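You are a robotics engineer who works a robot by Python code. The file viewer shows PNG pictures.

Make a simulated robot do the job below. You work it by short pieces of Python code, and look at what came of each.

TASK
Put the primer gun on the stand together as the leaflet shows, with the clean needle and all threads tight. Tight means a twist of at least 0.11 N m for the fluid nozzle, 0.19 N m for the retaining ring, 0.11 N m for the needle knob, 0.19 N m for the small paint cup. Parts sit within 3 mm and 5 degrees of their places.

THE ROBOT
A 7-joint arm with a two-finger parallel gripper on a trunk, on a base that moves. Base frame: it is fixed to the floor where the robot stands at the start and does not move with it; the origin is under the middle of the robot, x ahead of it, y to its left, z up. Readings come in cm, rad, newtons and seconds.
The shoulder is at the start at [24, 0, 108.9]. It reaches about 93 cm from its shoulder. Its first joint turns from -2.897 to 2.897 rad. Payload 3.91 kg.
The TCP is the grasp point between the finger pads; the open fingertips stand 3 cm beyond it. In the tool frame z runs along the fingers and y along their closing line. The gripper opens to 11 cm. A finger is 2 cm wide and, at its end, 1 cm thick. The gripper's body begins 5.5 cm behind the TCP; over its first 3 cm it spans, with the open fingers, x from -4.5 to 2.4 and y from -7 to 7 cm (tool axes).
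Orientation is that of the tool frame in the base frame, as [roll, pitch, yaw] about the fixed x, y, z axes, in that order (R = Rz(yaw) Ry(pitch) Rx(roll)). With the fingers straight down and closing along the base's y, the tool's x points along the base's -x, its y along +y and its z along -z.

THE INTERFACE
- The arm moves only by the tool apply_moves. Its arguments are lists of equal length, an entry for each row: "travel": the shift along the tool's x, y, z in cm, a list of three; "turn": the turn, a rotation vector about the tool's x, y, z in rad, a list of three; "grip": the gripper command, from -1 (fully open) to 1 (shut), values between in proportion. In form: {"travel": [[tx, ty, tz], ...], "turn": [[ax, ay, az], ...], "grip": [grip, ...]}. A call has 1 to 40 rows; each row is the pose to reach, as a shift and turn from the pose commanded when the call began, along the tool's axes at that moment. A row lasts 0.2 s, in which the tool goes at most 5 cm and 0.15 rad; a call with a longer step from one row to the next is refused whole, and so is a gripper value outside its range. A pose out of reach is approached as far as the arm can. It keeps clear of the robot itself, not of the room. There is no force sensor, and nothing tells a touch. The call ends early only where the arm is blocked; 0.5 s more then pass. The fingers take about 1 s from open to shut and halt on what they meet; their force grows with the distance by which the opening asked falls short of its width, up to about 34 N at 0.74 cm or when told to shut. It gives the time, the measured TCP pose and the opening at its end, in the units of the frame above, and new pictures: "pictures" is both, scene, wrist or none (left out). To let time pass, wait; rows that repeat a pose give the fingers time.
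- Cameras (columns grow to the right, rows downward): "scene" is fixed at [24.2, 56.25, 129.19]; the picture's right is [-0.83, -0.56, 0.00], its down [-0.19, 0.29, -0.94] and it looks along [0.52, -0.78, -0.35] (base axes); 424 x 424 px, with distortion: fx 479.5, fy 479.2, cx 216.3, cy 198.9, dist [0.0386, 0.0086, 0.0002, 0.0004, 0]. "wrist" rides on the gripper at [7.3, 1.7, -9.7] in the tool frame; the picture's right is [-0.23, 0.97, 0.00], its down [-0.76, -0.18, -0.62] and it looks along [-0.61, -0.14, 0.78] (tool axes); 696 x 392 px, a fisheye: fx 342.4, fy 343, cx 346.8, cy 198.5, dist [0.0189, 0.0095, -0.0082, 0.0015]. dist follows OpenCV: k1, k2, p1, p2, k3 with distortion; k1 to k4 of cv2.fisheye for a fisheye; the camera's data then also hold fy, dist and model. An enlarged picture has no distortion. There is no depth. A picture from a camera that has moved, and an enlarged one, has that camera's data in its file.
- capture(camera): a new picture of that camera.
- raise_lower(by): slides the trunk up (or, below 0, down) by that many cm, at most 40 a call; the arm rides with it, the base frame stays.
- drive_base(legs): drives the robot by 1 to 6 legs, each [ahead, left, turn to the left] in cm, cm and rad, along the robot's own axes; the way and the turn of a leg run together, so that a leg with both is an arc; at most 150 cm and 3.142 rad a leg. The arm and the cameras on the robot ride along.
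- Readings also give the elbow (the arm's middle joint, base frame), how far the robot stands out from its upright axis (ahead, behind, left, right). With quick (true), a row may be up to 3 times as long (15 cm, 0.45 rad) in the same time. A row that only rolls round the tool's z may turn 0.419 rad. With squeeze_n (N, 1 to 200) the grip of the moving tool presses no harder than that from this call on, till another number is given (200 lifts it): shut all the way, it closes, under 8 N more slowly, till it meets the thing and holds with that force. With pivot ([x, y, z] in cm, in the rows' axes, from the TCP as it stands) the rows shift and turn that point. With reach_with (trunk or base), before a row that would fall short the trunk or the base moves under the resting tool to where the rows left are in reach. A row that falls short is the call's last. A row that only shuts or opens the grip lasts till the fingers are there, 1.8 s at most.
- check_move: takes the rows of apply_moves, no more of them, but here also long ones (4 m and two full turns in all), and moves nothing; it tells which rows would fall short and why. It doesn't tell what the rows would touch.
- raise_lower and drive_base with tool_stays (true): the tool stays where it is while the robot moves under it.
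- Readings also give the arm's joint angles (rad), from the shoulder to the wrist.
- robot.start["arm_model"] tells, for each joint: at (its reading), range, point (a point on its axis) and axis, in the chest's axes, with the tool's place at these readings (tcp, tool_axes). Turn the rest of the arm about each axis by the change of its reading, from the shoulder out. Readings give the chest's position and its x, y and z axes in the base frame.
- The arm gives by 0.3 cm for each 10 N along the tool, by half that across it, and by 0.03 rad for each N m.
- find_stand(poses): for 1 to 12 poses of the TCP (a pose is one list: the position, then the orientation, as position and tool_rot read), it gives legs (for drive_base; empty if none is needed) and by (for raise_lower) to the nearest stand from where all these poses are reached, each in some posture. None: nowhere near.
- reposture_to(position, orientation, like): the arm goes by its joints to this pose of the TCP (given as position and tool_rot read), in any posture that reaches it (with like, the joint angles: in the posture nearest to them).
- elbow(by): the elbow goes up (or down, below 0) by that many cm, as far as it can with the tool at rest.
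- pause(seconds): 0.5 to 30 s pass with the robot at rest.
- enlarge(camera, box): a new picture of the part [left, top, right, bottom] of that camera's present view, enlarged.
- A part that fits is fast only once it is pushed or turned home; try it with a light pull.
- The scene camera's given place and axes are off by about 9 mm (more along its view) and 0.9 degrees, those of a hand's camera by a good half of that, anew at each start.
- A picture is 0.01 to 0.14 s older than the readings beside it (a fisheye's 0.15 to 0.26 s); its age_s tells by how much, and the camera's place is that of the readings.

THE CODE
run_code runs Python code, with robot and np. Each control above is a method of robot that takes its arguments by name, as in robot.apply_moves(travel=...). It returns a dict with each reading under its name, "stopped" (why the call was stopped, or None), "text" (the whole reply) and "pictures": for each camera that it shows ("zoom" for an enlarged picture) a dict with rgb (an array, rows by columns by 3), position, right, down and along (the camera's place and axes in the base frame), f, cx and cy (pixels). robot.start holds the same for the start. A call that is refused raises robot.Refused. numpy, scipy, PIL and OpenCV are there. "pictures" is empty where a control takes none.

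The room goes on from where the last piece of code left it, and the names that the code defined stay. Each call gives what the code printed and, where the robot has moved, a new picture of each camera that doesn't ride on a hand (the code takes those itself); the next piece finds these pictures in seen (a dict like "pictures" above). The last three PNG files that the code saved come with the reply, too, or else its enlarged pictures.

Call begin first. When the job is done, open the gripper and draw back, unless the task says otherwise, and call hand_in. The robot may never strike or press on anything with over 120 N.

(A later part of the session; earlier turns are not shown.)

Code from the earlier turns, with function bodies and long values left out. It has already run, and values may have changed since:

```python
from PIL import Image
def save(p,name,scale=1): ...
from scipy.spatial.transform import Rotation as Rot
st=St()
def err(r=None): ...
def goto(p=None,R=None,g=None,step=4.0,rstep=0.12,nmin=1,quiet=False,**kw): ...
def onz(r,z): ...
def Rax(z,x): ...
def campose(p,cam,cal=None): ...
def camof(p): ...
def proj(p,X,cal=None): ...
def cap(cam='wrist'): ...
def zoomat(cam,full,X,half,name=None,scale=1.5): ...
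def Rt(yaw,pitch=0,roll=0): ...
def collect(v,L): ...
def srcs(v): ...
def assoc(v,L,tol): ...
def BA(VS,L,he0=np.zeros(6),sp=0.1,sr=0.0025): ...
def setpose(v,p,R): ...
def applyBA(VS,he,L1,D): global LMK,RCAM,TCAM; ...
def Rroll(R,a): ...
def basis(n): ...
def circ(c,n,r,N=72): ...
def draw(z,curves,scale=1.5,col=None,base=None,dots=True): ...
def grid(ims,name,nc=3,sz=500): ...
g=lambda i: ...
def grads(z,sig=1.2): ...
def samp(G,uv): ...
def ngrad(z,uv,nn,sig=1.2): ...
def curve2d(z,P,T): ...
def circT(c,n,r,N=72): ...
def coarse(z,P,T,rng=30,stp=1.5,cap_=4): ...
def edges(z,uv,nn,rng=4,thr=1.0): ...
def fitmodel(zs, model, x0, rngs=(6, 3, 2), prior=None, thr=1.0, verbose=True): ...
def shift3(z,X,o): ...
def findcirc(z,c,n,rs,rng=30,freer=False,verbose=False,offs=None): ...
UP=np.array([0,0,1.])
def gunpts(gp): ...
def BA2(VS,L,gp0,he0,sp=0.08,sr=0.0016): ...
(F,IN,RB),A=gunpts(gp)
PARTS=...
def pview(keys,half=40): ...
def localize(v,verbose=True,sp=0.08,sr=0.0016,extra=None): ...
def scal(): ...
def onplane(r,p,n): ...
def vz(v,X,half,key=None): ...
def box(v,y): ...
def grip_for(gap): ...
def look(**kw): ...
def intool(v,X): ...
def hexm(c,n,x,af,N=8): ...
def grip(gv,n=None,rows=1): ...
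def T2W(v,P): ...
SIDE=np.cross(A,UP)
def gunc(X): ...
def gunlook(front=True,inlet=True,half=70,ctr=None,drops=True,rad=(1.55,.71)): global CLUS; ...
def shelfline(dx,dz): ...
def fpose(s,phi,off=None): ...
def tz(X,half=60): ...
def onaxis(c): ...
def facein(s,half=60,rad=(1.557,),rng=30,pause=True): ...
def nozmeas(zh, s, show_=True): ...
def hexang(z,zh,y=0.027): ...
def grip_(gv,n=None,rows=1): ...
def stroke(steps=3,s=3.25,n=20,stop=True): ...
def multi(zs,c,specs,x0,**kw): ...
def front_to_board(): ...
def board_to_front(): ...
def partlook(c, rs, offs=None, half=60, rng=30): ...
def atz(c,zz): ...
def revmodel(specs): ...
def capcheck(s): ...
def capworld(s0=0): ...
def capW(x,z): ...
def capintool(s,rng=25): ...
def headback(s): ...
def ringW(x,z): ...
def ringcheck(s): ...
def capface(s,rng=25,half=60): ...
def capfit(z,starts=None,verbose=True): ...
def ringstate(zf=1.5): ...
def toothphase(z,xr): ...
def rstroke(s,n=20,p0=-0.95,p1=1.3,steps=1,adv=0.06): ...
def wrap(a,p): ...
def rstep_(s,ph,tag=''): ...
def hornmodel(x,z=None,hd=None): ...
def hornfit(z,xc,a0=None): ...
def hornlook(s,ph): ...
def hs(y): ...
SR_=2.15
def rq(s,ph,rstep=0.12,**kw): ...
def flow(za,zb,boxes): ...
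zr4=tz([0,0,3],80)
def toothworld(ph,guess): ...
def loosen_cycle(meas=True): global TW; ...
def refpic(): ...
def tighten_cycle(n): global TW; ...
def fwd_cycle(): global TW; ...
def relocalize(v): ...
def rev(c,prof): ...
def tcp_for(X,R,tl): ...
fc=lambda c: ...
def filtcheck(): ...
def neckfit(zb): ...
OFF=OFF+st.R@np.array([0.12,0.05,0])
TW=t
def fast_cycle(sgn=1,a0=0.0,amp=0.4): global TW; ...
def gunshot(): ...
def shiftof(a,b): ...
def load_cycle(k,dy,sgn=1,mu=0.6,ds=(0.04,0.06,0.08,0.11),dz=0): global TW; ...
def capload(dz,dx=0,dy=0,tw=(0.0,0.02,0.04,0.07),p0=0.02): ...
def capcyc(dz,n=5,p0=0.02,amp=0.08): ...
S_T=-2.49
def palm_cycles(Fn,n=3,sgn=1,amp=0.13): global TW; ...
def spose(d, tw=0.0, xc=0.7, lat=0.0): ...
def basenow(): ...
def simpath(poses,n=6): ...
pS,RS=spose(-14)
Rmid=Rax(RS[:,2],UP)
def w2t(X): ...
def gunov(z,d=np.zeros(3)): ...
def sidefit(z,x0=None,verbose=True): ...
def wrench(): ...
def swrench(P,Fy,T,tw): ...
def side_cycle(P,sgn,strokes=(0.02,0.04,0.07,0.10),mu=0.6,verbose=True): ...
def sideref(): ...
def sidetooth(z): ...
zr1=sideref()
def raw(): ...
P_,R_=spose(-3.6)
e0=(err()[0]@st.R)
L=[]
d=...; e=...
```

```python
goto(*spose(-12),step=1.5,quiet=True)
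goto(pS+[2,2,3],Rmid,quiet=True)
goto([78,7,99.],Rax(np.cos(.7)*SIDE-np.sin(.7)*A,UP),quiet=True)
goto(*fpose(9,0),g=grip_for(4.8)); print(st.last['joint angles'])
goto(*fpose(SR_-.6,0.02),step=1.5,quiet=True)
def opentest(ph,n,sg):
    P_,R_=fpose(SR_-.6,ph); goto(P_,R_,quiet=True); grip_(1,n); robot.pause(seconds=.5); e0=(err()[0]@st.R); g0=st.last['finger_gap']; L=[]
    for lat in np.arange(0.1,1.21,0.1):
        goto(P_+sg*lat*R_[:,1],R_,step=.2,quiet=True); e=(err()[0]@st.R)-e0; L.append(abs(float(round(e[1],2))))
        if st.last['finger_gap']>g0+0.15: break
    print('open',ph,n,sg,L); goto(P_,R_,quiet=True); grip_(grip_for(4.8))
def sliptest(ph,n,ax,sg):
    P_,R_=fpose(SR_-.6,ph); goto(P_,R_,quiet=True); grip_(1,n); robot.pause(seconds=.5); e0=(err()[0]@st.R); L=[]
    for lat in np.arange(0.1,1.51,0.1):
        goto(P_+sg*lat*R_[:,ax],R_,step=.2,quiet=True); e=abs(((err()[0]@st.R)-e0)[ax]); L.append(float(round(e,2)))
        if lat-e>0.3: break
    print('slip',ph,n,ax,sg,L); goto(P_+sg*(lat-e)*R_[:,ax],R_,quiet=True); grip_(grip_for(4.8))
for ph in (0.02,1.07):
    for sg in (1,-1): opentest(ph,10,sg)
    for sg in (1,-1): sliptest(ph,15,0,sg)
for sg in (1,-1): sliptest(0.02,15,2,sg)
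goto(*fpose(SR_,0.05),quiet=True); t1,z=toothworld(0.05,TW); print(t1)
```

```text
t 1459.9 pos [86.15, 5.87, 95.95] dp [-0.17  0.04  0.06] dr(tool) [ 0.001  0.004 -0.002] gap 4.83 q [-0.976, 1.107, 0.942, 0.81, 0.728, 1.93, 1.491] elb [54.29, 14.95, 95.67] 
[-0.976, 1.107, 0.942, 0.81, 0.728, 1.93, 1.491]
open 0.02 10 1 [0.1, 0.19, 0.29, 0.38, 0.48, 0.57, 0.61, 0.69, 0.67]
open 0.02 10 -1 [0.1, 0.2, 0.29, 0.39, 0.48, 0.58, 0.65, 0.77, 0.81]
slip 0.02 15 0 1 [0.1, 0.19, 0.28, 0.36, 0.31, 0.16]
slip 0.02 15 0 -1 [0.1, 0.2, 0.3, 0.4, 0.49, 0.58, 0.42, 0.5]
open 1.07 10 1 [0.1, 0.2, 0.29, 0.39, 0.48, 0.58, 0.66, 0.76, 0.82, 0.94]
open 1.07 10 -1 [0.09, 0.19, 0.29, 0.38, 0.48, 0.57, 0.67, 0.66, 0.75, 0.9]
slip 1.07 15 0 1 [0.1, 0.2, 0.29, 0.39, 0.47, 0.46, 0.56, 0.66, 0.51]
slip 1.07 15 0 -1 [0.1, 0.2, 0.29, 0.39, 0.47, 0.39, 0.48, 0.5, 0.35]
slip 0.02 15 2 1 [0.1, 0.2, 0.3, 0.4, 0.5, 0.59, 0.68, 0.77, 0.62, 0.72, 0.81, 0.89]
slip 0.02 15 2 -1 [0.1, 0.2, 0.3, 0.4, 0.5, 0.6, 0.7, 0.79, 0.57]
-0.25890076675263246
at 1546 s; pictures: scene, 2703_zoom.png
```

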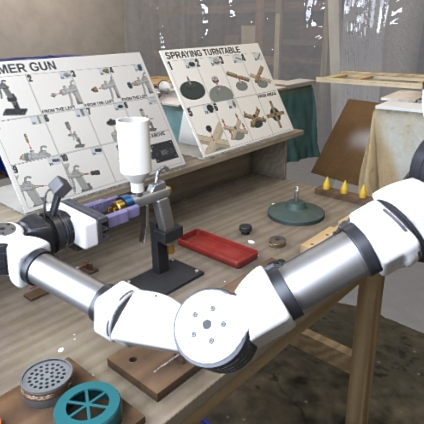

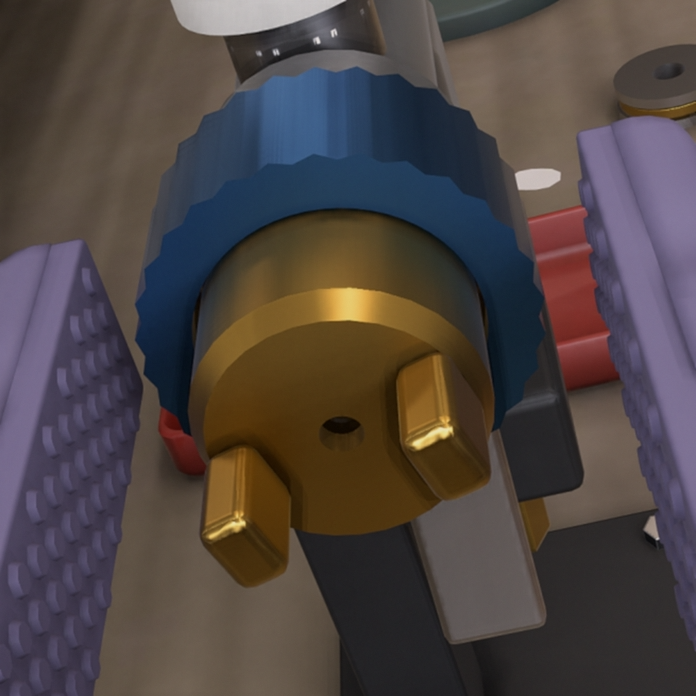

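```python
def palm_cycles2(over,sgns=(1,-1,1,-1),amp=0.15):
    global TW
    p0=0.278+TW
    goto(*fpose(S_T+0.3,p0),step=1,quiet=True)
    sp=S_T-over
    goto(*fpose(sp,p0),step=.3,quiet=True); print('press',(err()[0]@st.R).round(2),err()[1].round(3))
    for sgn in sgns:
        goto(*fpose(sp,p0-sgn*0.04),quiet=True); goto(*fpose(sp,p0+sgn*0.01),quiet=True); d0=round(err()[1][2]*1000)
        grip_(1,200); L=[d0,st.last['finger_gap']]
        for d in (0.06,0.09,0.12,amp):
            goto(*fpose(sp,p0+sgn*d),rstep=.015,quiet=True); L.append((round(err()[1][2]*1000),st.last['finger_gap']))
        print(L,(err()[0]@st.R).round(2))
        grip_(grip_for(4.5))
    goto(*fpose(S_T+0.5,p0),step=.5,quiet=True)
    goto(*fpose(SR_,0.05),step=1.2,quiet=True)
    t1,z=toothworld(0.05,TW); print('tooth %.3f'%t1); TW=t1
    return z
z=palm_cycles2(3.6,sgns=(-1,-1)); 
if abs(TW+0.257)<0.012: z=palm_cycles2(3.6,sgns=(1,1))
save(z,'m.png')
```

```text
time_s: 1550.7
position: [85.0, -5.37, 96.21]
tool_rot: [-1.062, -1.548, 2.515]
finger_gap: 4.83
joint angles: [-1.007, 0.941, 0.981, 1.229, 0.782, 1.649, 1.361]
elbow: [51.69, 13.58, 90.21]
joints allow a turn about the tool's z of: [1.745, -5.236]
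trunk travel left (down, up): [-61.5, 6.7]
robot x, y, heading: [6.76, -5.55, -0.11]
stands out: [83.6, 34.0, 34.0, 34.0]
chest position: [20.68, -7.13, 110.04]
chest axes: [[0.9941, -0.1082, -0.0003], [0.1082, 0.9941, -0.0005], [0.0004, 0.0005, 1.0]]
stopped in row 13: the arm was blocked; the commanded pose is now the measured one
 t 1550.7 pos [85.0, -5.37, 96.21] dp [0.56 3.77 0.32] dr(tool) [ 0.007  0.011 -0.002] gap 4.83 q [-1.007, 0.941, 0.981, 1.229, 0.782, 1.649, 1.361] elb [51.69, 13.58, 90.21] STOP:stopped in row 13: the arm was blocked; the commanded pose is now the measured one
Traceback (most recent call last):
  File "code141", line 18, in <module>
    z=palm_cycles2(3.6,sgns=(-1,-1));
  File "code141", line 6, in palm_cycles2
    goto(*fpose(sp,p0),step=.3,quiet=True); print('press',(err()[0]@st.R).round(2),err()[1].round(3))
    ~~~~^^^^^^^^^^^^^^^^^^^^^^^^^^^^^^^^^^
  File "code6", line 35, in goto
    print(r['text']); show(r); resync(); raise RuntimeError('stopped: '+str(r['stopped']))
                                         ^^^^^^^^^^^^^^^^^^^^^^^^^^^^^^^^^^^^^^^^^^^^^^^^^
RuntimeError: stopped: stopped in row 13: the arm was blocked; the commanded pose is now the measured one
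at 1551 s; pictures: scene
```

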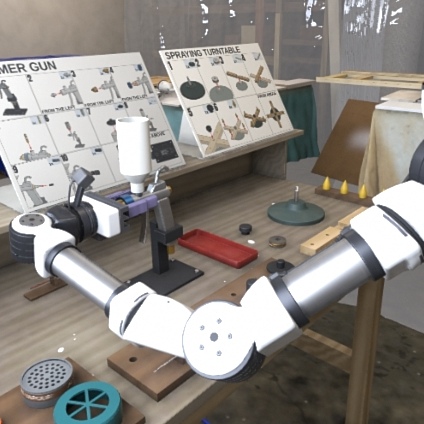

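```python
goto(*fpose(0,0.02),step=.5,quiet=True); goto(*fpose(SR_,0.02),step=1,quiet=True); z=ringstate(1.4); print(z['xr'].round(3))
xr=z['xr']; OFF=OFF+st.R@np.array([xr[0]-.03,xr[1]-.025,xr[2]-1.55]); print(OFF)
z=palm_cycles2(2.9,sgns=(-1,-1)); 
if abs(TW+0.257)<0.012: z=palm_cycles2(2.9,sgns=(1,1))
save(z,'m.png')
```

```text
[0.123 0.151 1.354 0.    0.   ]
[-0.006  0.393 -0.03 ]
press [-0.05 -0.12 -2.65] [0.031 0.005 0.   ]
[7, 3.74, (36, 3.74), (40, 3.76), (43, 3.75), (37, 3.79)] [ 0.02 -0.12 -2.65]
[13, 3.76, (40, 3.76), (47, 3.76), (44, 3.76), (44, 3.77)] [ 0.12 -0.17 -2.64]
tooth -0.254
press [ 0.12 -0.22 -2.68] [ 0.027  0.007 -0.   ]
[-11, 3.75, (-41, 3.74), (-35, 3.78), (-32, 3.8), (-38, 3.81)] [ 0.09 -0.24 -2.68]
[-9, 3.73, (-42, 3.74), (-33, 3.79), (-36, 3.81), (-38, 3.83)] [ 0.1  -0.24 -2.68]
tooth -0.250
at 1593 s; pictures: scene, m.png
```

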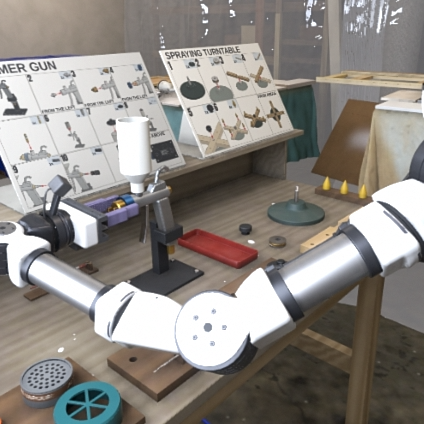

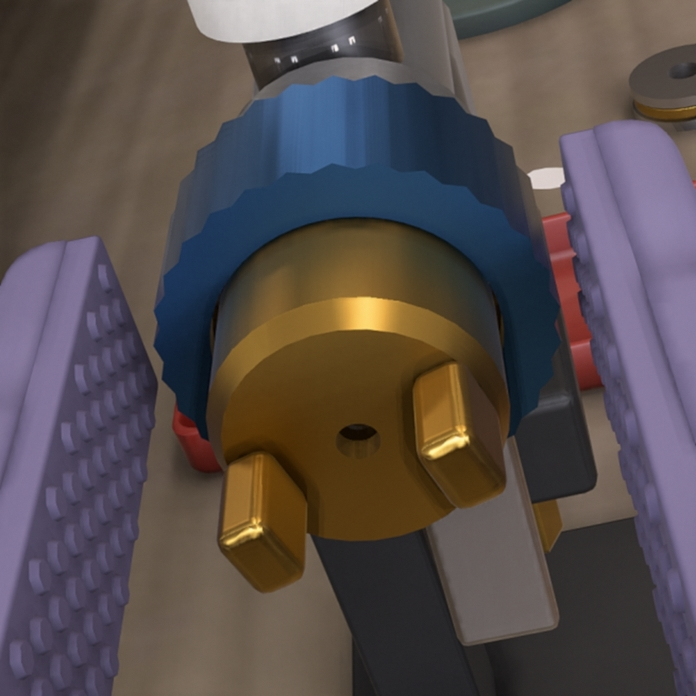

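```python
goto(*fpose(9,0),step=1.5,quiet=True)
goto([78,7,99.],Rax(np.cos(.7)*SIDE-np.sin(.7)*A,UP),quiet=True)
goto(pS+[2,2,3],Rmid,quiet=True)
SOFF=np.zeros(3)
goto(spose(-12)[0],RS,g=grip_for(5.0),rstep=.1,quiet=True)
goto(*spose(-7),step=1.5,quiet=True); zr2=sideref(); x=sidefit(zr2,verbose=False)
SOFF=st.R@np.array([x[0]-1.15,x[1]+0.02,0]); print(SOFF)
zr2=sideref(); sidetooth(zr2)
for d in np.arange(-0.6,0.61,0.2):
    goto(*spose(d),step=.6,quiet=True); e=(err()[0]@st.R); print(round(d,2),e.round(2),err()[1].round(3))
    if e[2]<-0.3: break
print(st.last['joint angles'])
robot.pause(seconds=.5); w=cap('wrist'); save(w,'w.png')
```

```text
F in tool [0.784 0.072 0.444] expected [ 1.049 -0.     0.449] meas-based [0.853 0.055 0.446]
[ 0.104  0.352 -0.09 ]
F in tool [1.076 0.071 0.38 ] expected [ 1.416 -0.092  0.449] meas-based [ 1.076 -0.161  0.39 ]
side tooth phase 0.040 amp 1.7
-0.6 [ 0.17 -0.08  0.1 ] [-0.004 -0.005  0.009]
-0.4 [ 0.27 -0.01  0.02] [-0.004 -0.005  0.007]
-0.2 [0.29 0.01 0.09] [-0.004 -0.005  0.009]
0.0 [ 0.16 -0.02 -0.07] [-0.004 -0.005  0.009]
0.2 [ 0.16 -0.03 -0.24] [ 0.001 -0.004  0.009]
0.4 [ 0.15 -0.05 -0.42] [ 0.004 -0.003  0.009]
[-1.461, 0.489, 1.3, 2.073, 2.505, 0.534, 1.644]
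at 1610 s; pictures: scene, w.png
```

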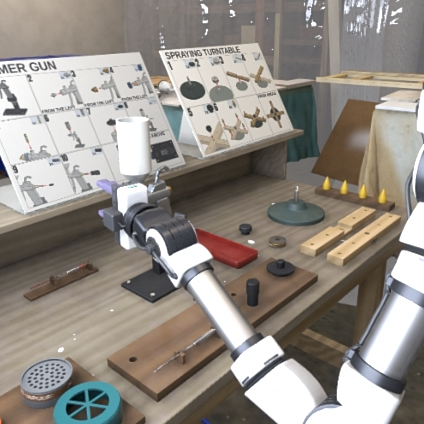

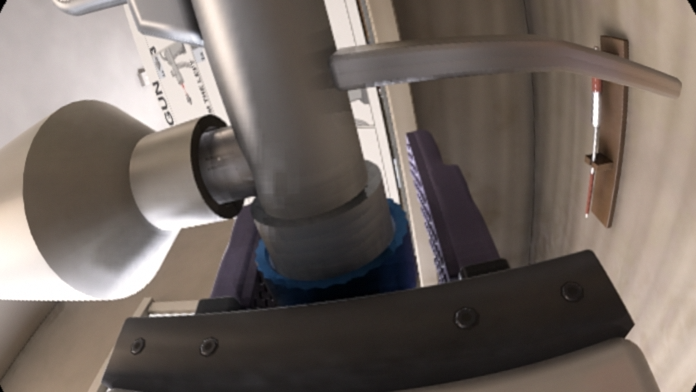

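```python
def sdisp(dz,dy,lead,tw):
    p,R=spose(0,tw); return p+R@[0,dy,dz], R@Rot.from_rotvec(lead*(R.T@(-A))).as_matrix()
def side2(sgn,dz=1.7,dy=1.4,lead=0.085,strokes=(0.02,0.04,0.07,0.10)):
    goto(*sdisp(0,0,0,0),step=.4,quiet=True)
    goto(*sdisp(.5,0,0,0),step=.3,quiet=True); grip_(1,200)
    goto(*sdisp(dz,0,0,0),step=.25,quiet=True); print('press',raw())
    for fr in (0.5,0.8,1.0):
        goto(*sdisp(dz,sgn*dy*fr,sgn*lead*fr,0),step=.2,rstep=.015,quiet=True); print(fr,raw())
    for tw in strokes:
        goto(*sdisp(dz,sgn*dy,sgn*lead,sgn*tw),step=.2,rstep=.01,quiet=True); wv=raw(); print(tw,wv)
        if np.hypot(wv[0][2]*45,wv[0][1]*30)>98: break
    a=wv[2]
    goto(*sdisp(.4,0,0,a),step=.4,rstep=.04,quiet=True)
    grip_(grip_for(4.8))
    goto(*spose(-.5,a),step=.4,quiet=True); goto(*spose(-.5,0),quiet=True)
side2(+1)
zr3=sideref(); sidetooth(zr3)
grid([zr1['rgb'],zr3['rgb']],'m.png',2,696)
```

```text
press ([0.11, -0.04, -1.62], [4.0, -5.0, 2.0], 0.005, 3.73)
0.5 ([0.11, -0.85, -1.57], [-26.0, -2.0, -1.0], 0.017, 3.73)
0.8 ([0.11, -1.38, -1.48], [-40.0, -3.0, -4.0], 0.028, 3.73)
1.0 ([0.1, -1.73, -1.43], [-46.0, -6.0, -2.0], 0.039, 3.74)
0.02 ([0.03, -1.76, -1.58], [-52.0, -7.0, -3.0], 0.054, 3.74)
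0.04 ([0.05, -1.75, -1.5], [-46.0, -9.0, -2.0], 0.079, 3.77)
0.07 ([-0.03, -1.81, -1.38], [-44.0, -9.0, -3.0], 0.111, 3.78)
0.1 ([-0.02, -1.86, -1.47], [-44.0, -10.0, -1.0], 0.142, 3.81)
F in tool [ 1.224 -0.01   0.363] expected [ 1.416 -0.092  0.449] meas-based [ 1.306 -0.099  0.387]
side tooth phase 0.081 amp 0.5
at 1625 s; pictures: scene, m.png
```

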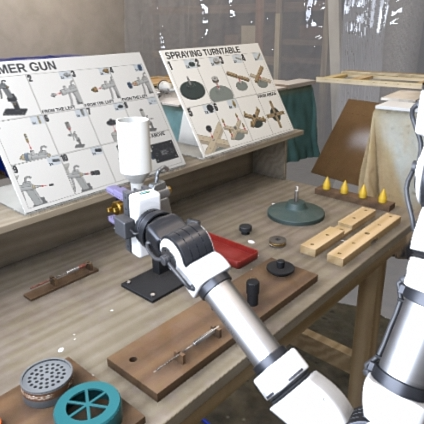

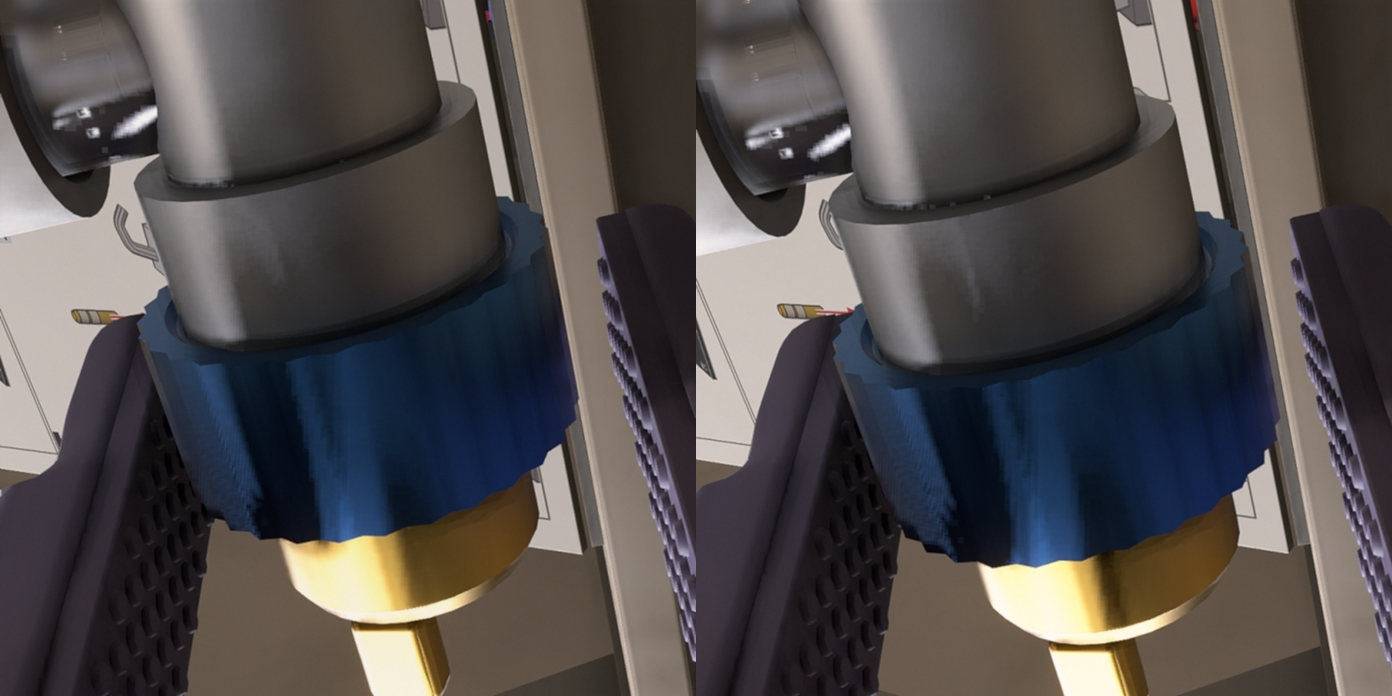

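```python
goto(*spose(-.5),step=.8,quiet=True)
side2(-1,dz=1.9,dy=0.7,lead=0.07)
side2(+1,dz=1.9,dy=0.7,lead=0.07)
zr4=sideref()
grid([zr3['rgb'],zr4['rgb']],'m.png',2,696)
```

```text
time_s: 1630.3
position: [88.82, -2.94, 96.02]
tool_rot: [-1.541, 0.007, -1.845]
finger_gap: 3.73
joint angles: [-1.459, 0.478, 1.292, 2.075, 2.501, 0.545, 1.651]
elbow: [38.07, 7.91, 78.52]
joints allow a turn about the tool's z of: [1.92, -5.061]
trunk travel left (down, up): [-61.5, 6.8]
robot x, y, heading: [6.81, -5.83, -0.112]
stands out: [84.5, 34.0, 34.0, 34.0]
chest position: [20.51, -7.12, 110.02]
chest axes: [[0.9941, -0.1082, 0.0013], [0.1082, 0.9941, -0.0002], [-0.0013, 0.0003, 1.0]]
stopped in row 6: the arm was blocked; the commanded pose is now the measured one
 t 1630.3 pos [88.82, -2.94, 96.02] dp [-1.92  0.5  -0.05] dr(tool) [ 0.002 -0.008  0.003] gap 3.73 q [-1.459, 0.478, 1.292, 2.075, 2.501, 0.545, 1.651] elb [38.07, 7.91, 78.52] STOP:stopped in row 6: the arm was blocked; the commanded pose is now the measured one
Traceback (most recent call last):
  File "code145", line 2, in <module>
    side2(-1,dz=1.9,dy=0.7,lead=0.07)
    ~~~~~^^^^^^^^^^^^^^^^^^^^^^^^^^^^
  File "code144", line 6, in side2
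    goto(*sdisp(dz,0,0,0),step=.25,quiet=True); print('press',raw())
    ~~~~^^^^^^^^^^^^^^^^^^^^^^^^^^^^^^^^^^^^^^
  File "code6", line 35, in goto
    print(r['text']); show(r); resync(); raise RuntimeError('stopped: '+str(r['stopped']))
                                         ^^^^^^^^^^^^^^^^^^^^^^^^^^^^^^^^^^^^^^^^^^^^^^^^^
RuntimeError: stopped: stopped in row 6: the arm was blocked; the commanded pose is now the measured one
at 1630 s; pictures: scene
```

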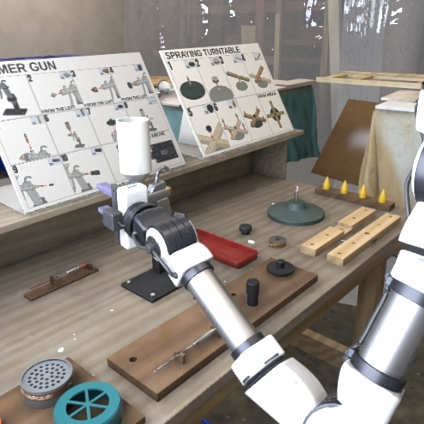

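```python
grip_(grip_for(4.8)); goto(*spose(-.5),step=.4,quiet=True)
for d in np.arange(-0.2,0.61,0.2):
    goto(*spose(d),step=.6,quiet=True); e=(err()[0]@st.R); print(round(d,2),e.round(2),err()[1].round(3))
    if e[2]<-0.25: break
SOFF=SOFF+st.R[:,2]*(d+e[2])
side2(-1,dz=1.55,dy=0.8,lead=0.07)
side2(+1,dz=1.55,dy=0.8,lead=0.07)
zr4=sideref()
grid([zr3['rgb'],zr4['rgb']],'m.png',2,696)
```

```text
-0.2 [0.12 0.06 0.31] [-0.001  0.001  0.003]
0.0 [0.12 0.03 0.12] [0.001 0.001 0.006]
0.2 [ 0.11  0.01 -0.05] [ 0.006 -0.001  0.004]
0.4 [ 0.11  0.02 -0.43] [ 0.011 -0.001  0.005]
time_s: 1637.8
position: [89.08, -2.93, 96.08]
tool_rot: [-1.538, 0.006, -1.854]
finger_gap: 3.73
joint angles: [-1.459, 0.482, 1.292, 2.072, 2.484, 0.541, 1.663]
elbow: [37.98, 8.31, 78.54]
joints allow a turn about the tool's z of: [1.92, -5.061]
trunk travel left (down, up): [-61.5, 6.8]
robot x, y, heading: [6.54, -5.64, -0.105]
stands out: [84.6, 34.0, 34.0, 34.0]
chest position: [20.6, -7.12, 109.99]
chest axes: [[0.9941, -0.1081, 0.0013], [0.1081, 0.9941, -0.0003], [-0.0013, 0.0005, 1.0]]
stopped in row 5: the arm was blocked; the commanded pose is now the measured one
 t 1637.8 pos [89.08, -2.93, 96.08] dp [-1.29  0.4   0.02] dr(tool) [0.005 0.001 0.002] gap 3.73 q [-1.459, 0.482, 1.292, 2.072, 2.484, 0.541, 1.663] elb [37.98, 8.31, 78.54] STOP:stopped in row 5: the arm was blocked; the commanded pose is now the measured one
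Traceback (most recent call last):
  File "code146", line 6, in <module>
    side2(-1,dz=1.55,dy=0.8,lead=0.07)
    ~~~~~^^^^^^^^^^^^^^^^^^^^^^^^^^^^^
  File "code144", line 6, in side2
    goto(*sdisp(dz,0,0,0),step=.25,quiet=True); print('press',raw())
    ~~~~^^^^^^^^^^^^^^^^^^^^^^^^^^^^^^^^^^^^^^
  File "code6", line 35, in goto
    print(r['text']); show(r); resync(); raise RuntimeError('stopped: '+str(r['stopped']))
                                         ^^^^^^^^^^^^^^^^^^^^^^^^^^^^^^^^^^^^^^^^^^^^^^^^^
RuntimeError: stopped: stopped in row 5: the arm was blocked; the commanded pose is now the measured one
at 1638 s; pictures: scene
```

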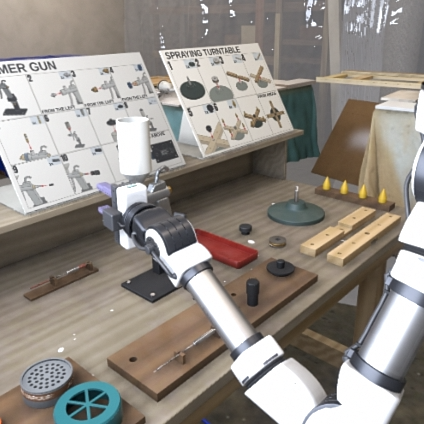

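```python
grip_(grip_for(5.0)); 
goto(st.p-1.0*st.R[:,2],step=.4,quiet=True)
zr4=sideref()
goto(*spose(-12),step=1.5,quiet=True)
goto(pS+[2,2,3],Rmid,quiet=True)
goto([76,8,103.],Rt(0.7,0.8),quiet=True); print(st.last['joint angles'],st.last['elbow'])
grid([zr3['rgb'],zr4['rgb']],'m.png',2,696)
print(PARTS)
```

```text
[-1.15, 1.81, 1.705, 1.241, 0.646, 2.007, 2.124] [51.17, 20.3, 117.95]
{'noz': [69.3, 12.9, 79], 'cap': [68.3, 3.4, 79], 'ring': [67.7, -0.5, 79], 'needle': [64, 2, 79], 'filt': [66.3, -10.5, 79.5], 'spring': [61.8, -6.5, 78.7], 'knob': [61.3, -11.5, 80], 'cup': [65, -16, 88], 'lid': [63, -23, 78.5]}
at 1650 s; pictures: scene, m.png
```

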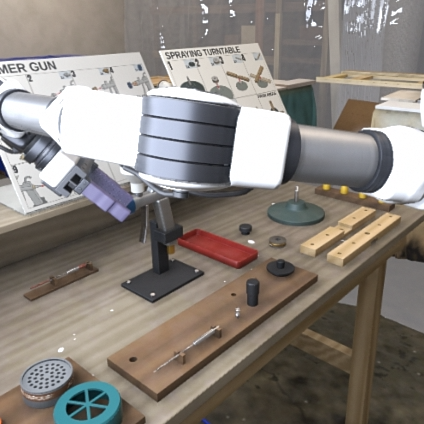

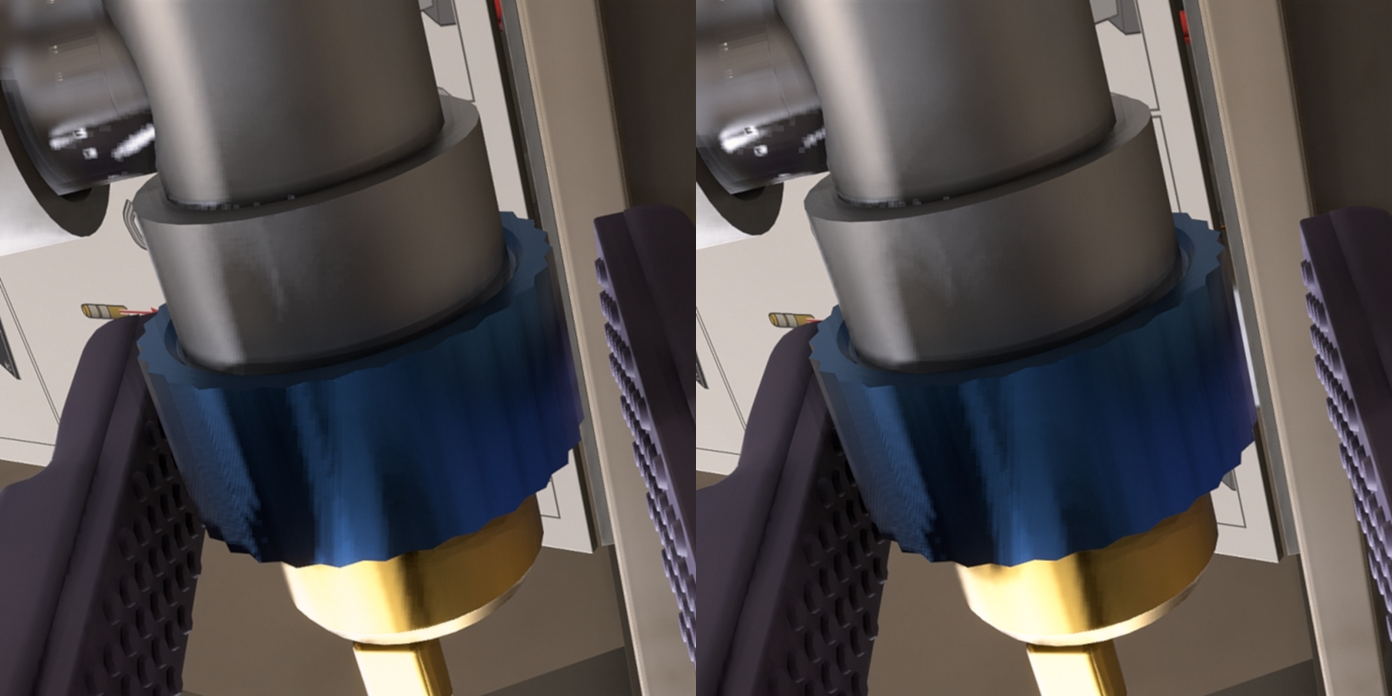

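```python
goto([68,4,103.],Rt(0.7),g=grip_for(3.2),quiet=True)
goto([65,-20,96.],Rt(0.7),quiet=True)
LDk=np.array([64.46,-26.62,80.2])
goto(LDk+[0,0,7],Rt(0.7)); 
robot.pause(seconds=.5); w=cap('wrist'); save(w,'w.png')
zl=tz(w2t(LDk-[0,0,1]),75); save(zl,'z.png')
s=cap('scene'); z2=zoomat('scene',s,LDk-[0,0,1],25); save(z2,'z2.png')
```

```text
t 1655.2 pos [64.47, -26.88, 87.06] dp [ 0.01 -0.26 -0.14] dr(tool) [ 0.001 -0.001 -0.001] gap 3.21 q [-0.675, 1.794, 1.765, 2.203, 1.499, 1.285, 0.84] elb [62.03, 7.62, 117.36]
at 1656 s; pictures: scene, w.png, z.png, z2.png
```

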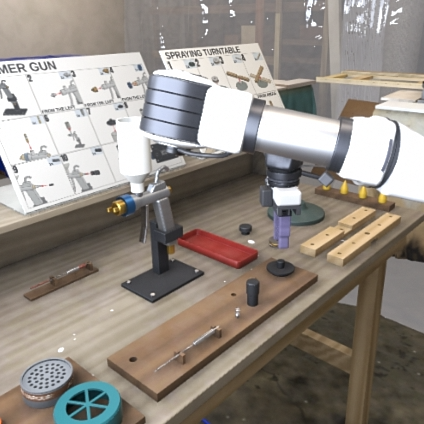

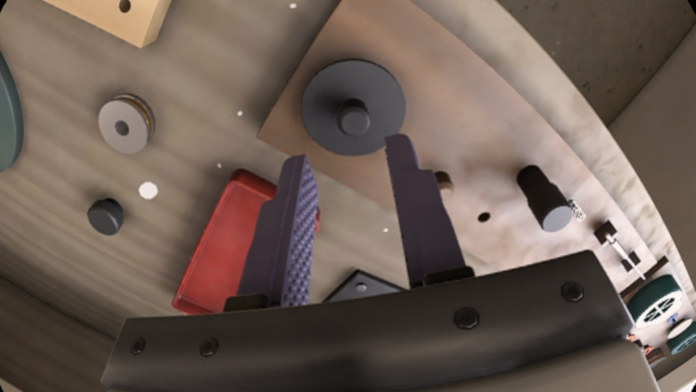

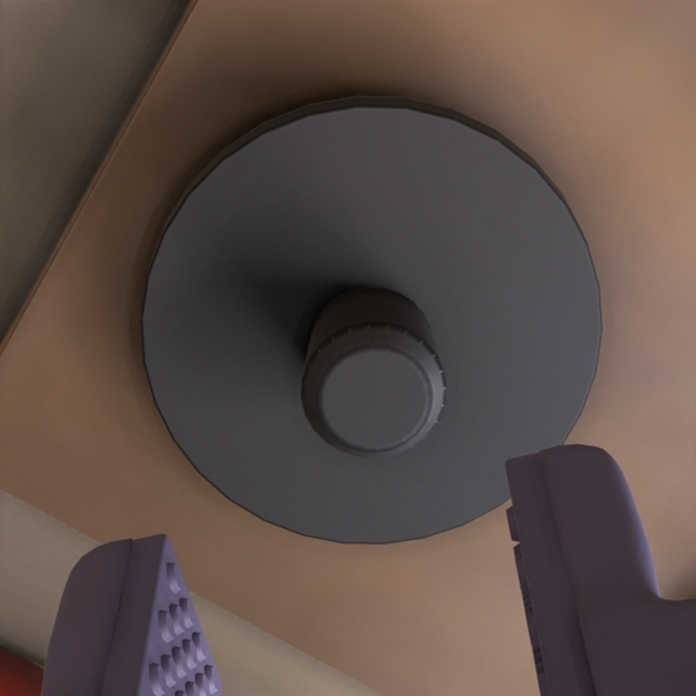

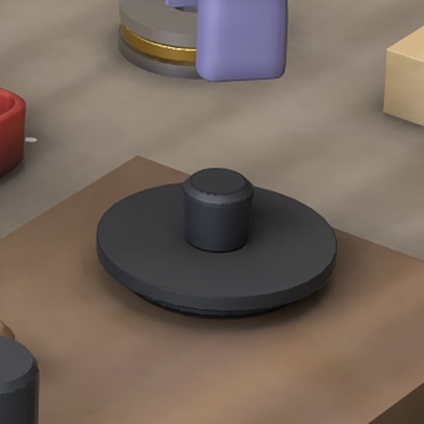

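```python
def lidcurves(c,n,C,R_=2.9,h=1.5,rk=0.8):
    # c: centre of the disc's top; n: up; C: camera centre
    Ps=[];Ts=[]
    for dh,r_,sel in ((0,R_,None),(-0.4,R_,(1,0.3)),(0,rk,(1,0.2)),(h,rk-0.2,None)):
        cc=c+dh*n; P,T=circT(cc,n,r_)
        if sel:
            v=C-cc; v=v-n*(v@n); v/=np.linalg.norm(v); m=sel[0]*((P-cc)@v)/r_>sel[1]; P,T=P[m],T[m]
        Ps.append(P);Ts.append(T)
    return np.vstack(Ps),np.vstack(Ts)
Cs=camof(z2)[0] if isinstance(camof(z2),tuple) else None
print(Cs)
def m_s(x,z): return lidcurves(np.array([x[0],x[1],78.6]),UP,np.array([24.2,56.25,129.2]),x[2],x[3],x[4])
x0=np.array([64.46,-26.62,2.9,1.5,0.8]); o,sc=coarse(z2,*m_s(x0,z2),rng=30,cap_=1.5); x0[:2]=onz(z2,*(proj(z2,np.array([[x0[0],x0[1],78.6]]))[0]+o),78.6)[:2] if False else x0[:2]
print(o,sc)
xs=fitmodel([z2],m_s,x0,rngs=(14,8,5,3),thr=.3)
def m_t(x,z): return lidcurves(x[:3],st.R.T@UP,TCAM,xs[2],x[3],x[4])
x0=np.r_[w2t([xs[0],xs[1],78.6]),1.5,.8]; o,sc=coarse(zl,*m_t(x0,zl),rng=30,cap_=1.5); x0[:3]=shift3(zl,x0[:3],o)
xt=fitmodel([zl],m_t,x0,rngs=(10,6,4,3),thr=.3); print('expected',w2t([xs[0],xs[1],78.6]))
grid([draw(z2,[m_s(xs,z2)[0]],1.6),draw(zl,[m_t(xt,zl)[0]],1)],'m.png',2,696)
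```

```text
None
[ 1.5 -1.5] 1.2849467498015645
fit [ 64.432 -26.663   2.977   1.569   0.93 ] n 187 inl 0.73 med 0.29
fit [0.003 0.319 8.507 1.507 0.831] n 189 inl 0.59 med 0.74
expected [ 0.05  -0.015  8.6  ]
at 1656 s; pictures: m.png
```

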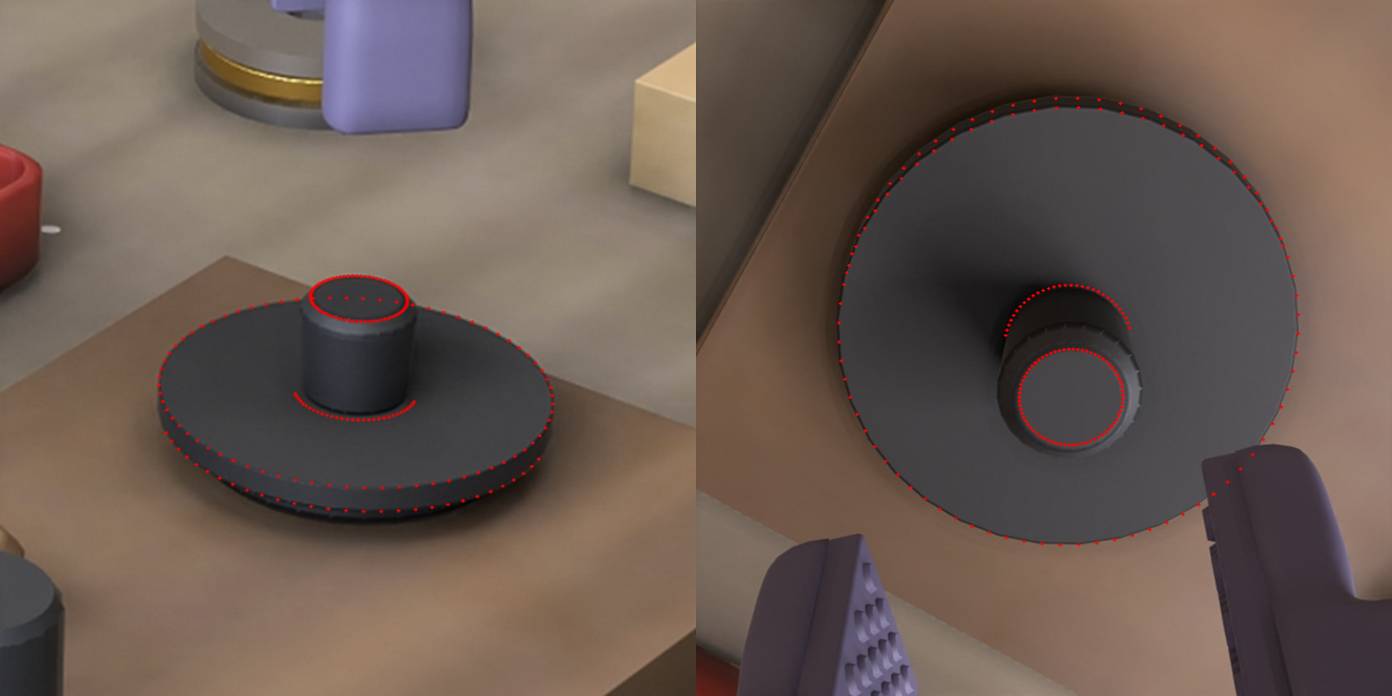

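```python
def lidfit(c0,half=95,tilt=False):
    robot.pause(seconds=.5); z=tz(np.array(c0)-[0,0,.5],half)
    def m(x,z):
        n=st.R.T@UP+np.array([x[3],x[4],0]); n/=np.linalg.norm(n)
        return lidcurves(x[:3],n,TCAM,2.977,1.507,0.831)
    x0=np.r_[c0,0,0]; o,sc=coarse(z,*m(x0,z),rng=25,cap_=1.5); x0[:3]=shift3(z,x0[:3],o)
    x=fitmodel([z],m,x0,rngs=(10,6,4,3),thr=.3,prior=lambda x:x[3:]*(20 if tilt else 3000))
    z['ov']=draw(z,[m(x,z)[0]],1); return x,z
def tmove(d,**kw):
    return goto(st.p+st.R@np.array(d,float),quiet=True,**kw)
tmove(xt[:3]-[0.03,0.025,5.0],step=1.5)
x,z=lidfit([0,0,5.0])
tmove(x[:3]-[0.03,0.025,3.25],step=.6)
x,z=lidfit([0,0,3.25],105); Image.fromarray(z['ov']).save('z.png')
s=cap('scene'); z2=zoomat('scene',s,LDk-[0,0,1],25); save(z2,'z2.png')
```

```text
Traceback (most recent call last):
  File "code150", line 12, in <module>
    x,z=lidfit([0,0,5.0])
        ~~~~~~^^^^^^^^^^^
  File "code150", line 7, in lidfit
    x=fitmodel([z],m,x0,rngs=(10,6,4,3),thr=.3,prior=lambda x:x[3:]*(20 if tilt else 3000))
  File "code20", line 43, in fitmodel
    s=least_squares(f,x,loss='cauchy',f_scale=0.6); x=s.x
  File "code20", line 40, in f
    P,T=model(x,z); out.append((((proj(z,P)-e)*nn).sum(1))[ok])
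                                  ~~~~~~~~~^~
ValueError: operands could not be broadcast together with shapes (205,2) (206,2)
at 1657 s; pictures: scene, 2833_zoom.png
```

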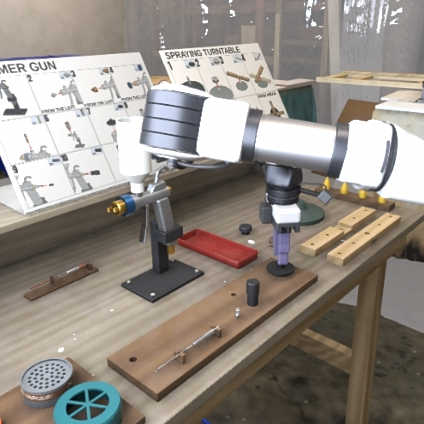

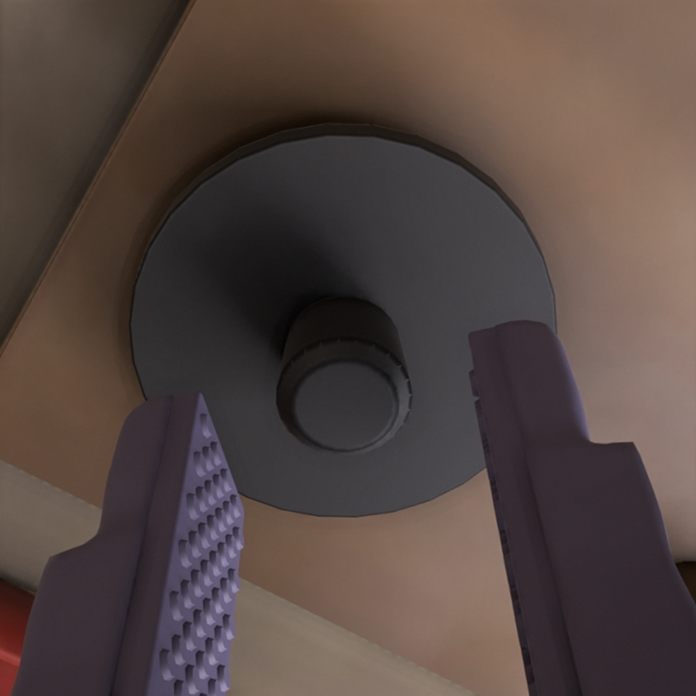

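```python
def arcs(c,n,specs,vref,N=72):
    # specs: (offset along n, radius, lo, hi) - arc where the cosine to vref lies in lo..hi ; fixed point count
    n=n/np.linalg.norm(n); e1=vref-n*(vref@n); e1/=np.linalg.norm(e1); e2=np.cross(n,e1)
    t=np.linspace(0,2*np.pi,N,endpoint=False)+.01; Ps=[];Ts=[]
    for dh,r_,lo,hi in specs:
        tt=t[(np.cos(t)>=lo)&(np.cos(t)<=hi)]
        Ps.append(c+dh*n+r_*(np.outer(np.cos(tt),e1)+np.outer(np.sin(tt),e2))); Ts.append(np.outer(-np.sin(tt),e1)+np.outer(np.cos(tt),e2))
    return np.vstack(Ps),np.vstack(Ts)
def lidfit(c0,half=95,tilt=False):
    robot.pause(seconds=.5); z=tz(np.array(c0)-[0,0,.5],half)
    def m(x,z):
        n=st.R.T@UP+np.array([x[3],x[4],0])
        return arcs(x[:3],n,[(0,2.977,-1,1),(-.4,2.977,.5,1),(0,.831,.3,1),(1.507,.631,-1,1)],TCAM)
    x0=np.r_[c0,0,0]; o,sc=coarse(z,*m(x0,z),rng=25,cap_=1.5); x0[:3]=shift3(z,x0[:3],o)
    x=fitmodel([z],m,x0,rngs=(10,6,4,3),thr=.3,prior=lambda x:x[3:]*(20 if tilt else 3000))
    z['ov']=draw(z,[m(x,z)[0]],1); return x,z
x,z=lidfit([0,0,5.0])
tmove(x[:3]-[0.03,0.025,3.25],step=.6)
x,z=lidfit([0,0,3.25],105); Image.fromarray(z['ov']).save('z.png')
s=cap('scene'); z2=zoomat('scene',s,LDk-[0,0,1],25); save(z2,'z2.png')
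```

```text
fit [ 0.049 -0.021  5.006 -0.    -0.   ] n 174 inl 0.68 med 0.73
fit [ 0.098  0.06   3.094 -0.    -0.   ] n 178 inl 0.68 med 0.63
at 1659 s; pictures: scene, z.png, z2.png
```

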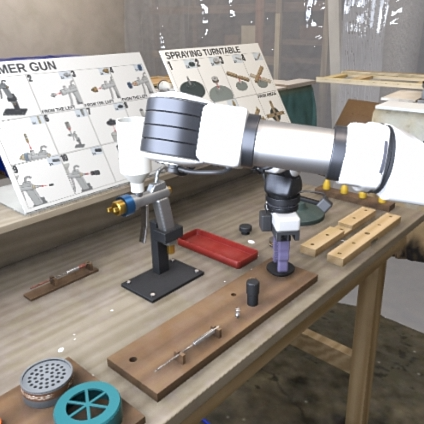

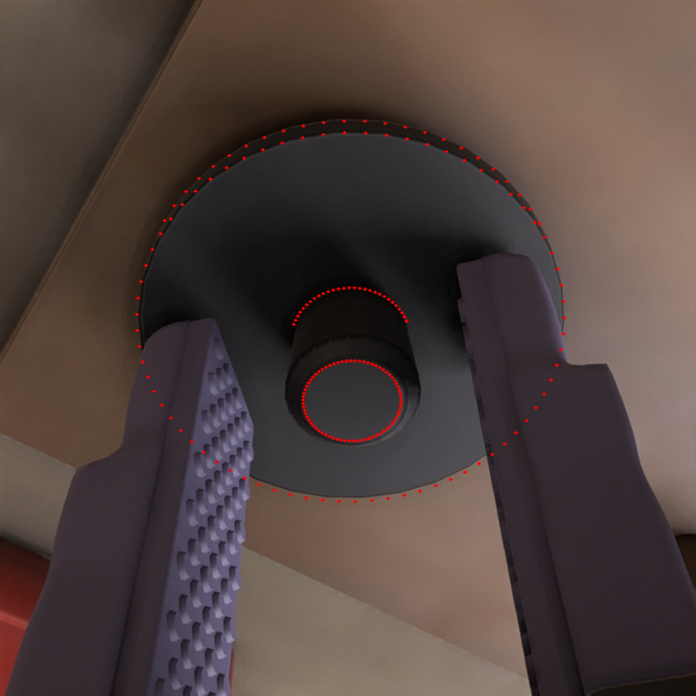

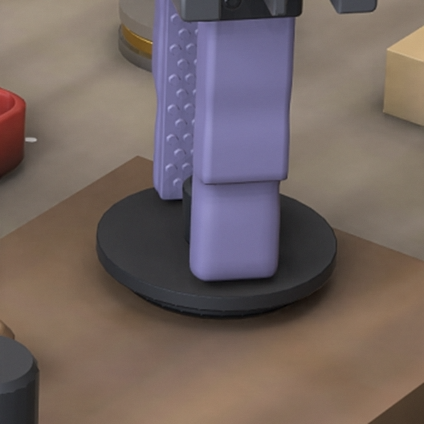

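```python
grip(1,20)
goto(st.p+[0,0,3],step=1,quiet=True)
xl,z=lidfit([0.05,0,3.1],105,tilt=True)
goto([66,-22,104],quiet=True)
goto([72,-13,119],quiet=True); print(st.last['joint angles'],st.last['elbow'])
CT=np.array([84.708,-6.458,111.47])
goto(CT+[0,0,7.0]); 
robot.pause(seconds=.5); w=cap('wrist'); save(w,'w.png')
s=cap('scene'); z2=zoomat('scene',s,CT+[0,0,1.5],30); save(z2,'z2.png')
```

```text
grip t 1660.5 pos [64.41, -26.59, 81.86] dp [ 0.1  -0.16 -0.08] dr(tool) [-0.    -0.     0.001] gap 1.68 q [-0.649, 1.726, 1.885, 2.187, 1.623, 1.225, 0.813] elb [62.86, 7.26, 114.59] 
fit [ 0.083  0.014  3.143 -0.012 -0.001] n 179 inl 0.68 med 0.6
[-1.0, 2.009, 1.114, 1.765, 1.026, 1.887, 1.381] [53.29, 14.92, 126.73]
 t 1666.4 pos [85.05, -6.52, 118.44] dp [ 0.34 -0.06 -0.03] dr(tool) [-0.002 -0.     0.001] gap 1.68 q [-0.85, 1.965, 1.278, 1.293, 1.246, 1.943, 1.77] elb [56.98, 11.63, 124.67]
at 1667 s; pictures: scene, w.png, z2.png
```

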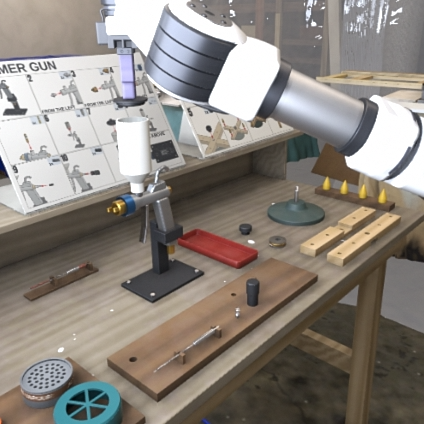

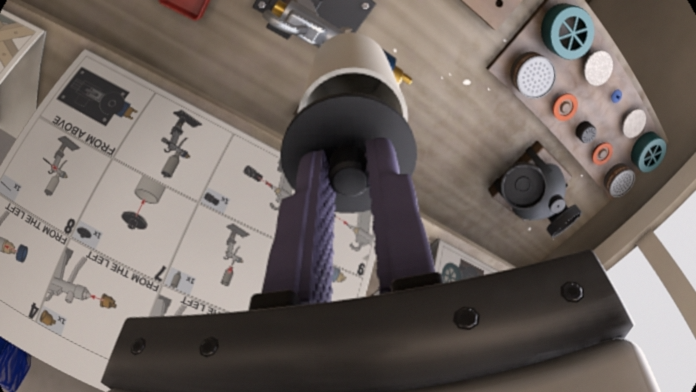

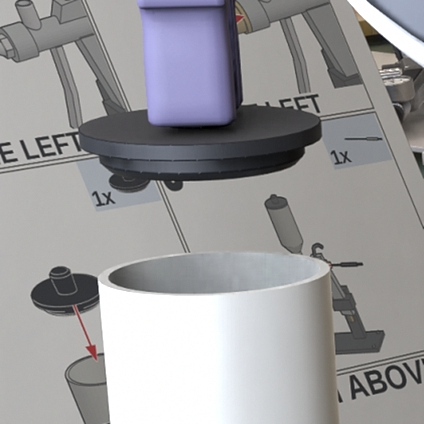

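```python
def lidcup(zl_top):
    robot.pause(seconds=.5)
    s=cap('scene'); z=zoomat('scene',s,CT+[0,0,1.2],30); C=campose(z,'scene')[0]; dv=(C-CT)*[1,1,0]; dv/=np.linalg.norm(dv); rt=np.cross(UP,dv)
    def mc(x,z): 
        c=CT+x[0]*rt+x[1]*UP; P,T=arcs(c,UP,[(0,2.63,.2,1)],dv)
        L=np.array([c+sg*2.89*rt-UP*t for sg in (1,-1) for t in np.linspace(.3,3,20)])
        return np.vstack([P,L]),np.vstack([T,np.tile(UP,(40,1))])
    xc=fitmodel([z],mc,[0,0],rngs=(6,4,3),thr=.3,verbose=False)
    def ml(x,z):
        c=np.r_[CT[:2],x[1]]+x[0]*rt; P,T=arcs(c,UP,[(0,2.977,-.6,1),(-.4,2.977,0.0,1)],dv)
        L=np.array([c+sg*2.977*rt-UP*t for sg in (1,-1) for t in np.linspace(.08,.32,10)])
        return np.vstack([P,L]),np.vstack([T,np.tile(UP,(20,1))])
    best=max(((np.minimum(ngrad(z,*[a[None] for a in curve2d(z,*ml([dx,zl_top+dz],z))]),8).mean(),dx,zl_top+dz) for dx in np.arange(-.6,.61,.04) for dz in np.arange(-.5,.51,.04)))
    xs=fitmodel([z],ml,best[1:],rngs=(3,2),thr=.3,verbose=False)
    zw=tz(w2t(CT),100); n=st.R.T@UP
    def mw(x,z):
        P,T=arcs(x[:3],n,[(0,2.63,.35,1),(0,2.89,.35,1)],TCAM); return P,T
    x0=w2t(CT); o,sc=coarse(zw,*mw(x0,zw),rng=30,cap_=3); x0=shift3(zw,x0,o); dzz=xs[1]-CT[2]-xc[1]
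    xw=fitmodel([zw],mw,x0,rngs=(6,4,3),thr=.3,prior=lambda x:[(x[2]-xl[2]-dzz)*300],verbose=False)
    print('scene: cup',xc.round(3),'lid',xs.round(3),'lid-cup along rt %.3f'%(xs[0]-xc[0]),'top above rim %.2f'%dzz)
    dw=st.R@(xl[:3]-xw); print('wrist: cup in tool',xw.round(3),'lid-cup world',dw.round(3),'along rt %.3f dv %.3f'%(dw@rt,dw@dv))
    grid([draw(z,[mc(xc,z)[0],ml(xs,z)[0]],1.64),draw(zw,[mw(xw,zw)[0]],1)],'m.png',2,696)
    return xs[0]-xc[0],dw,rt,dv,dzz
a,dw,rt,dv,dzz=lidcup(115.3)
```

```text
scene: cup [-0.004 -0.001] lid [ -0.062 115.197] lid-cup along rt -0.058 top above rim 3.73
wrist: cup in tool [0.163 0.3   6.872] lid-cup world [ 0.245 -0.167  3.729] along rt -0.057 dv -0.291
at 1667 s; pictures: scene, m.png
```

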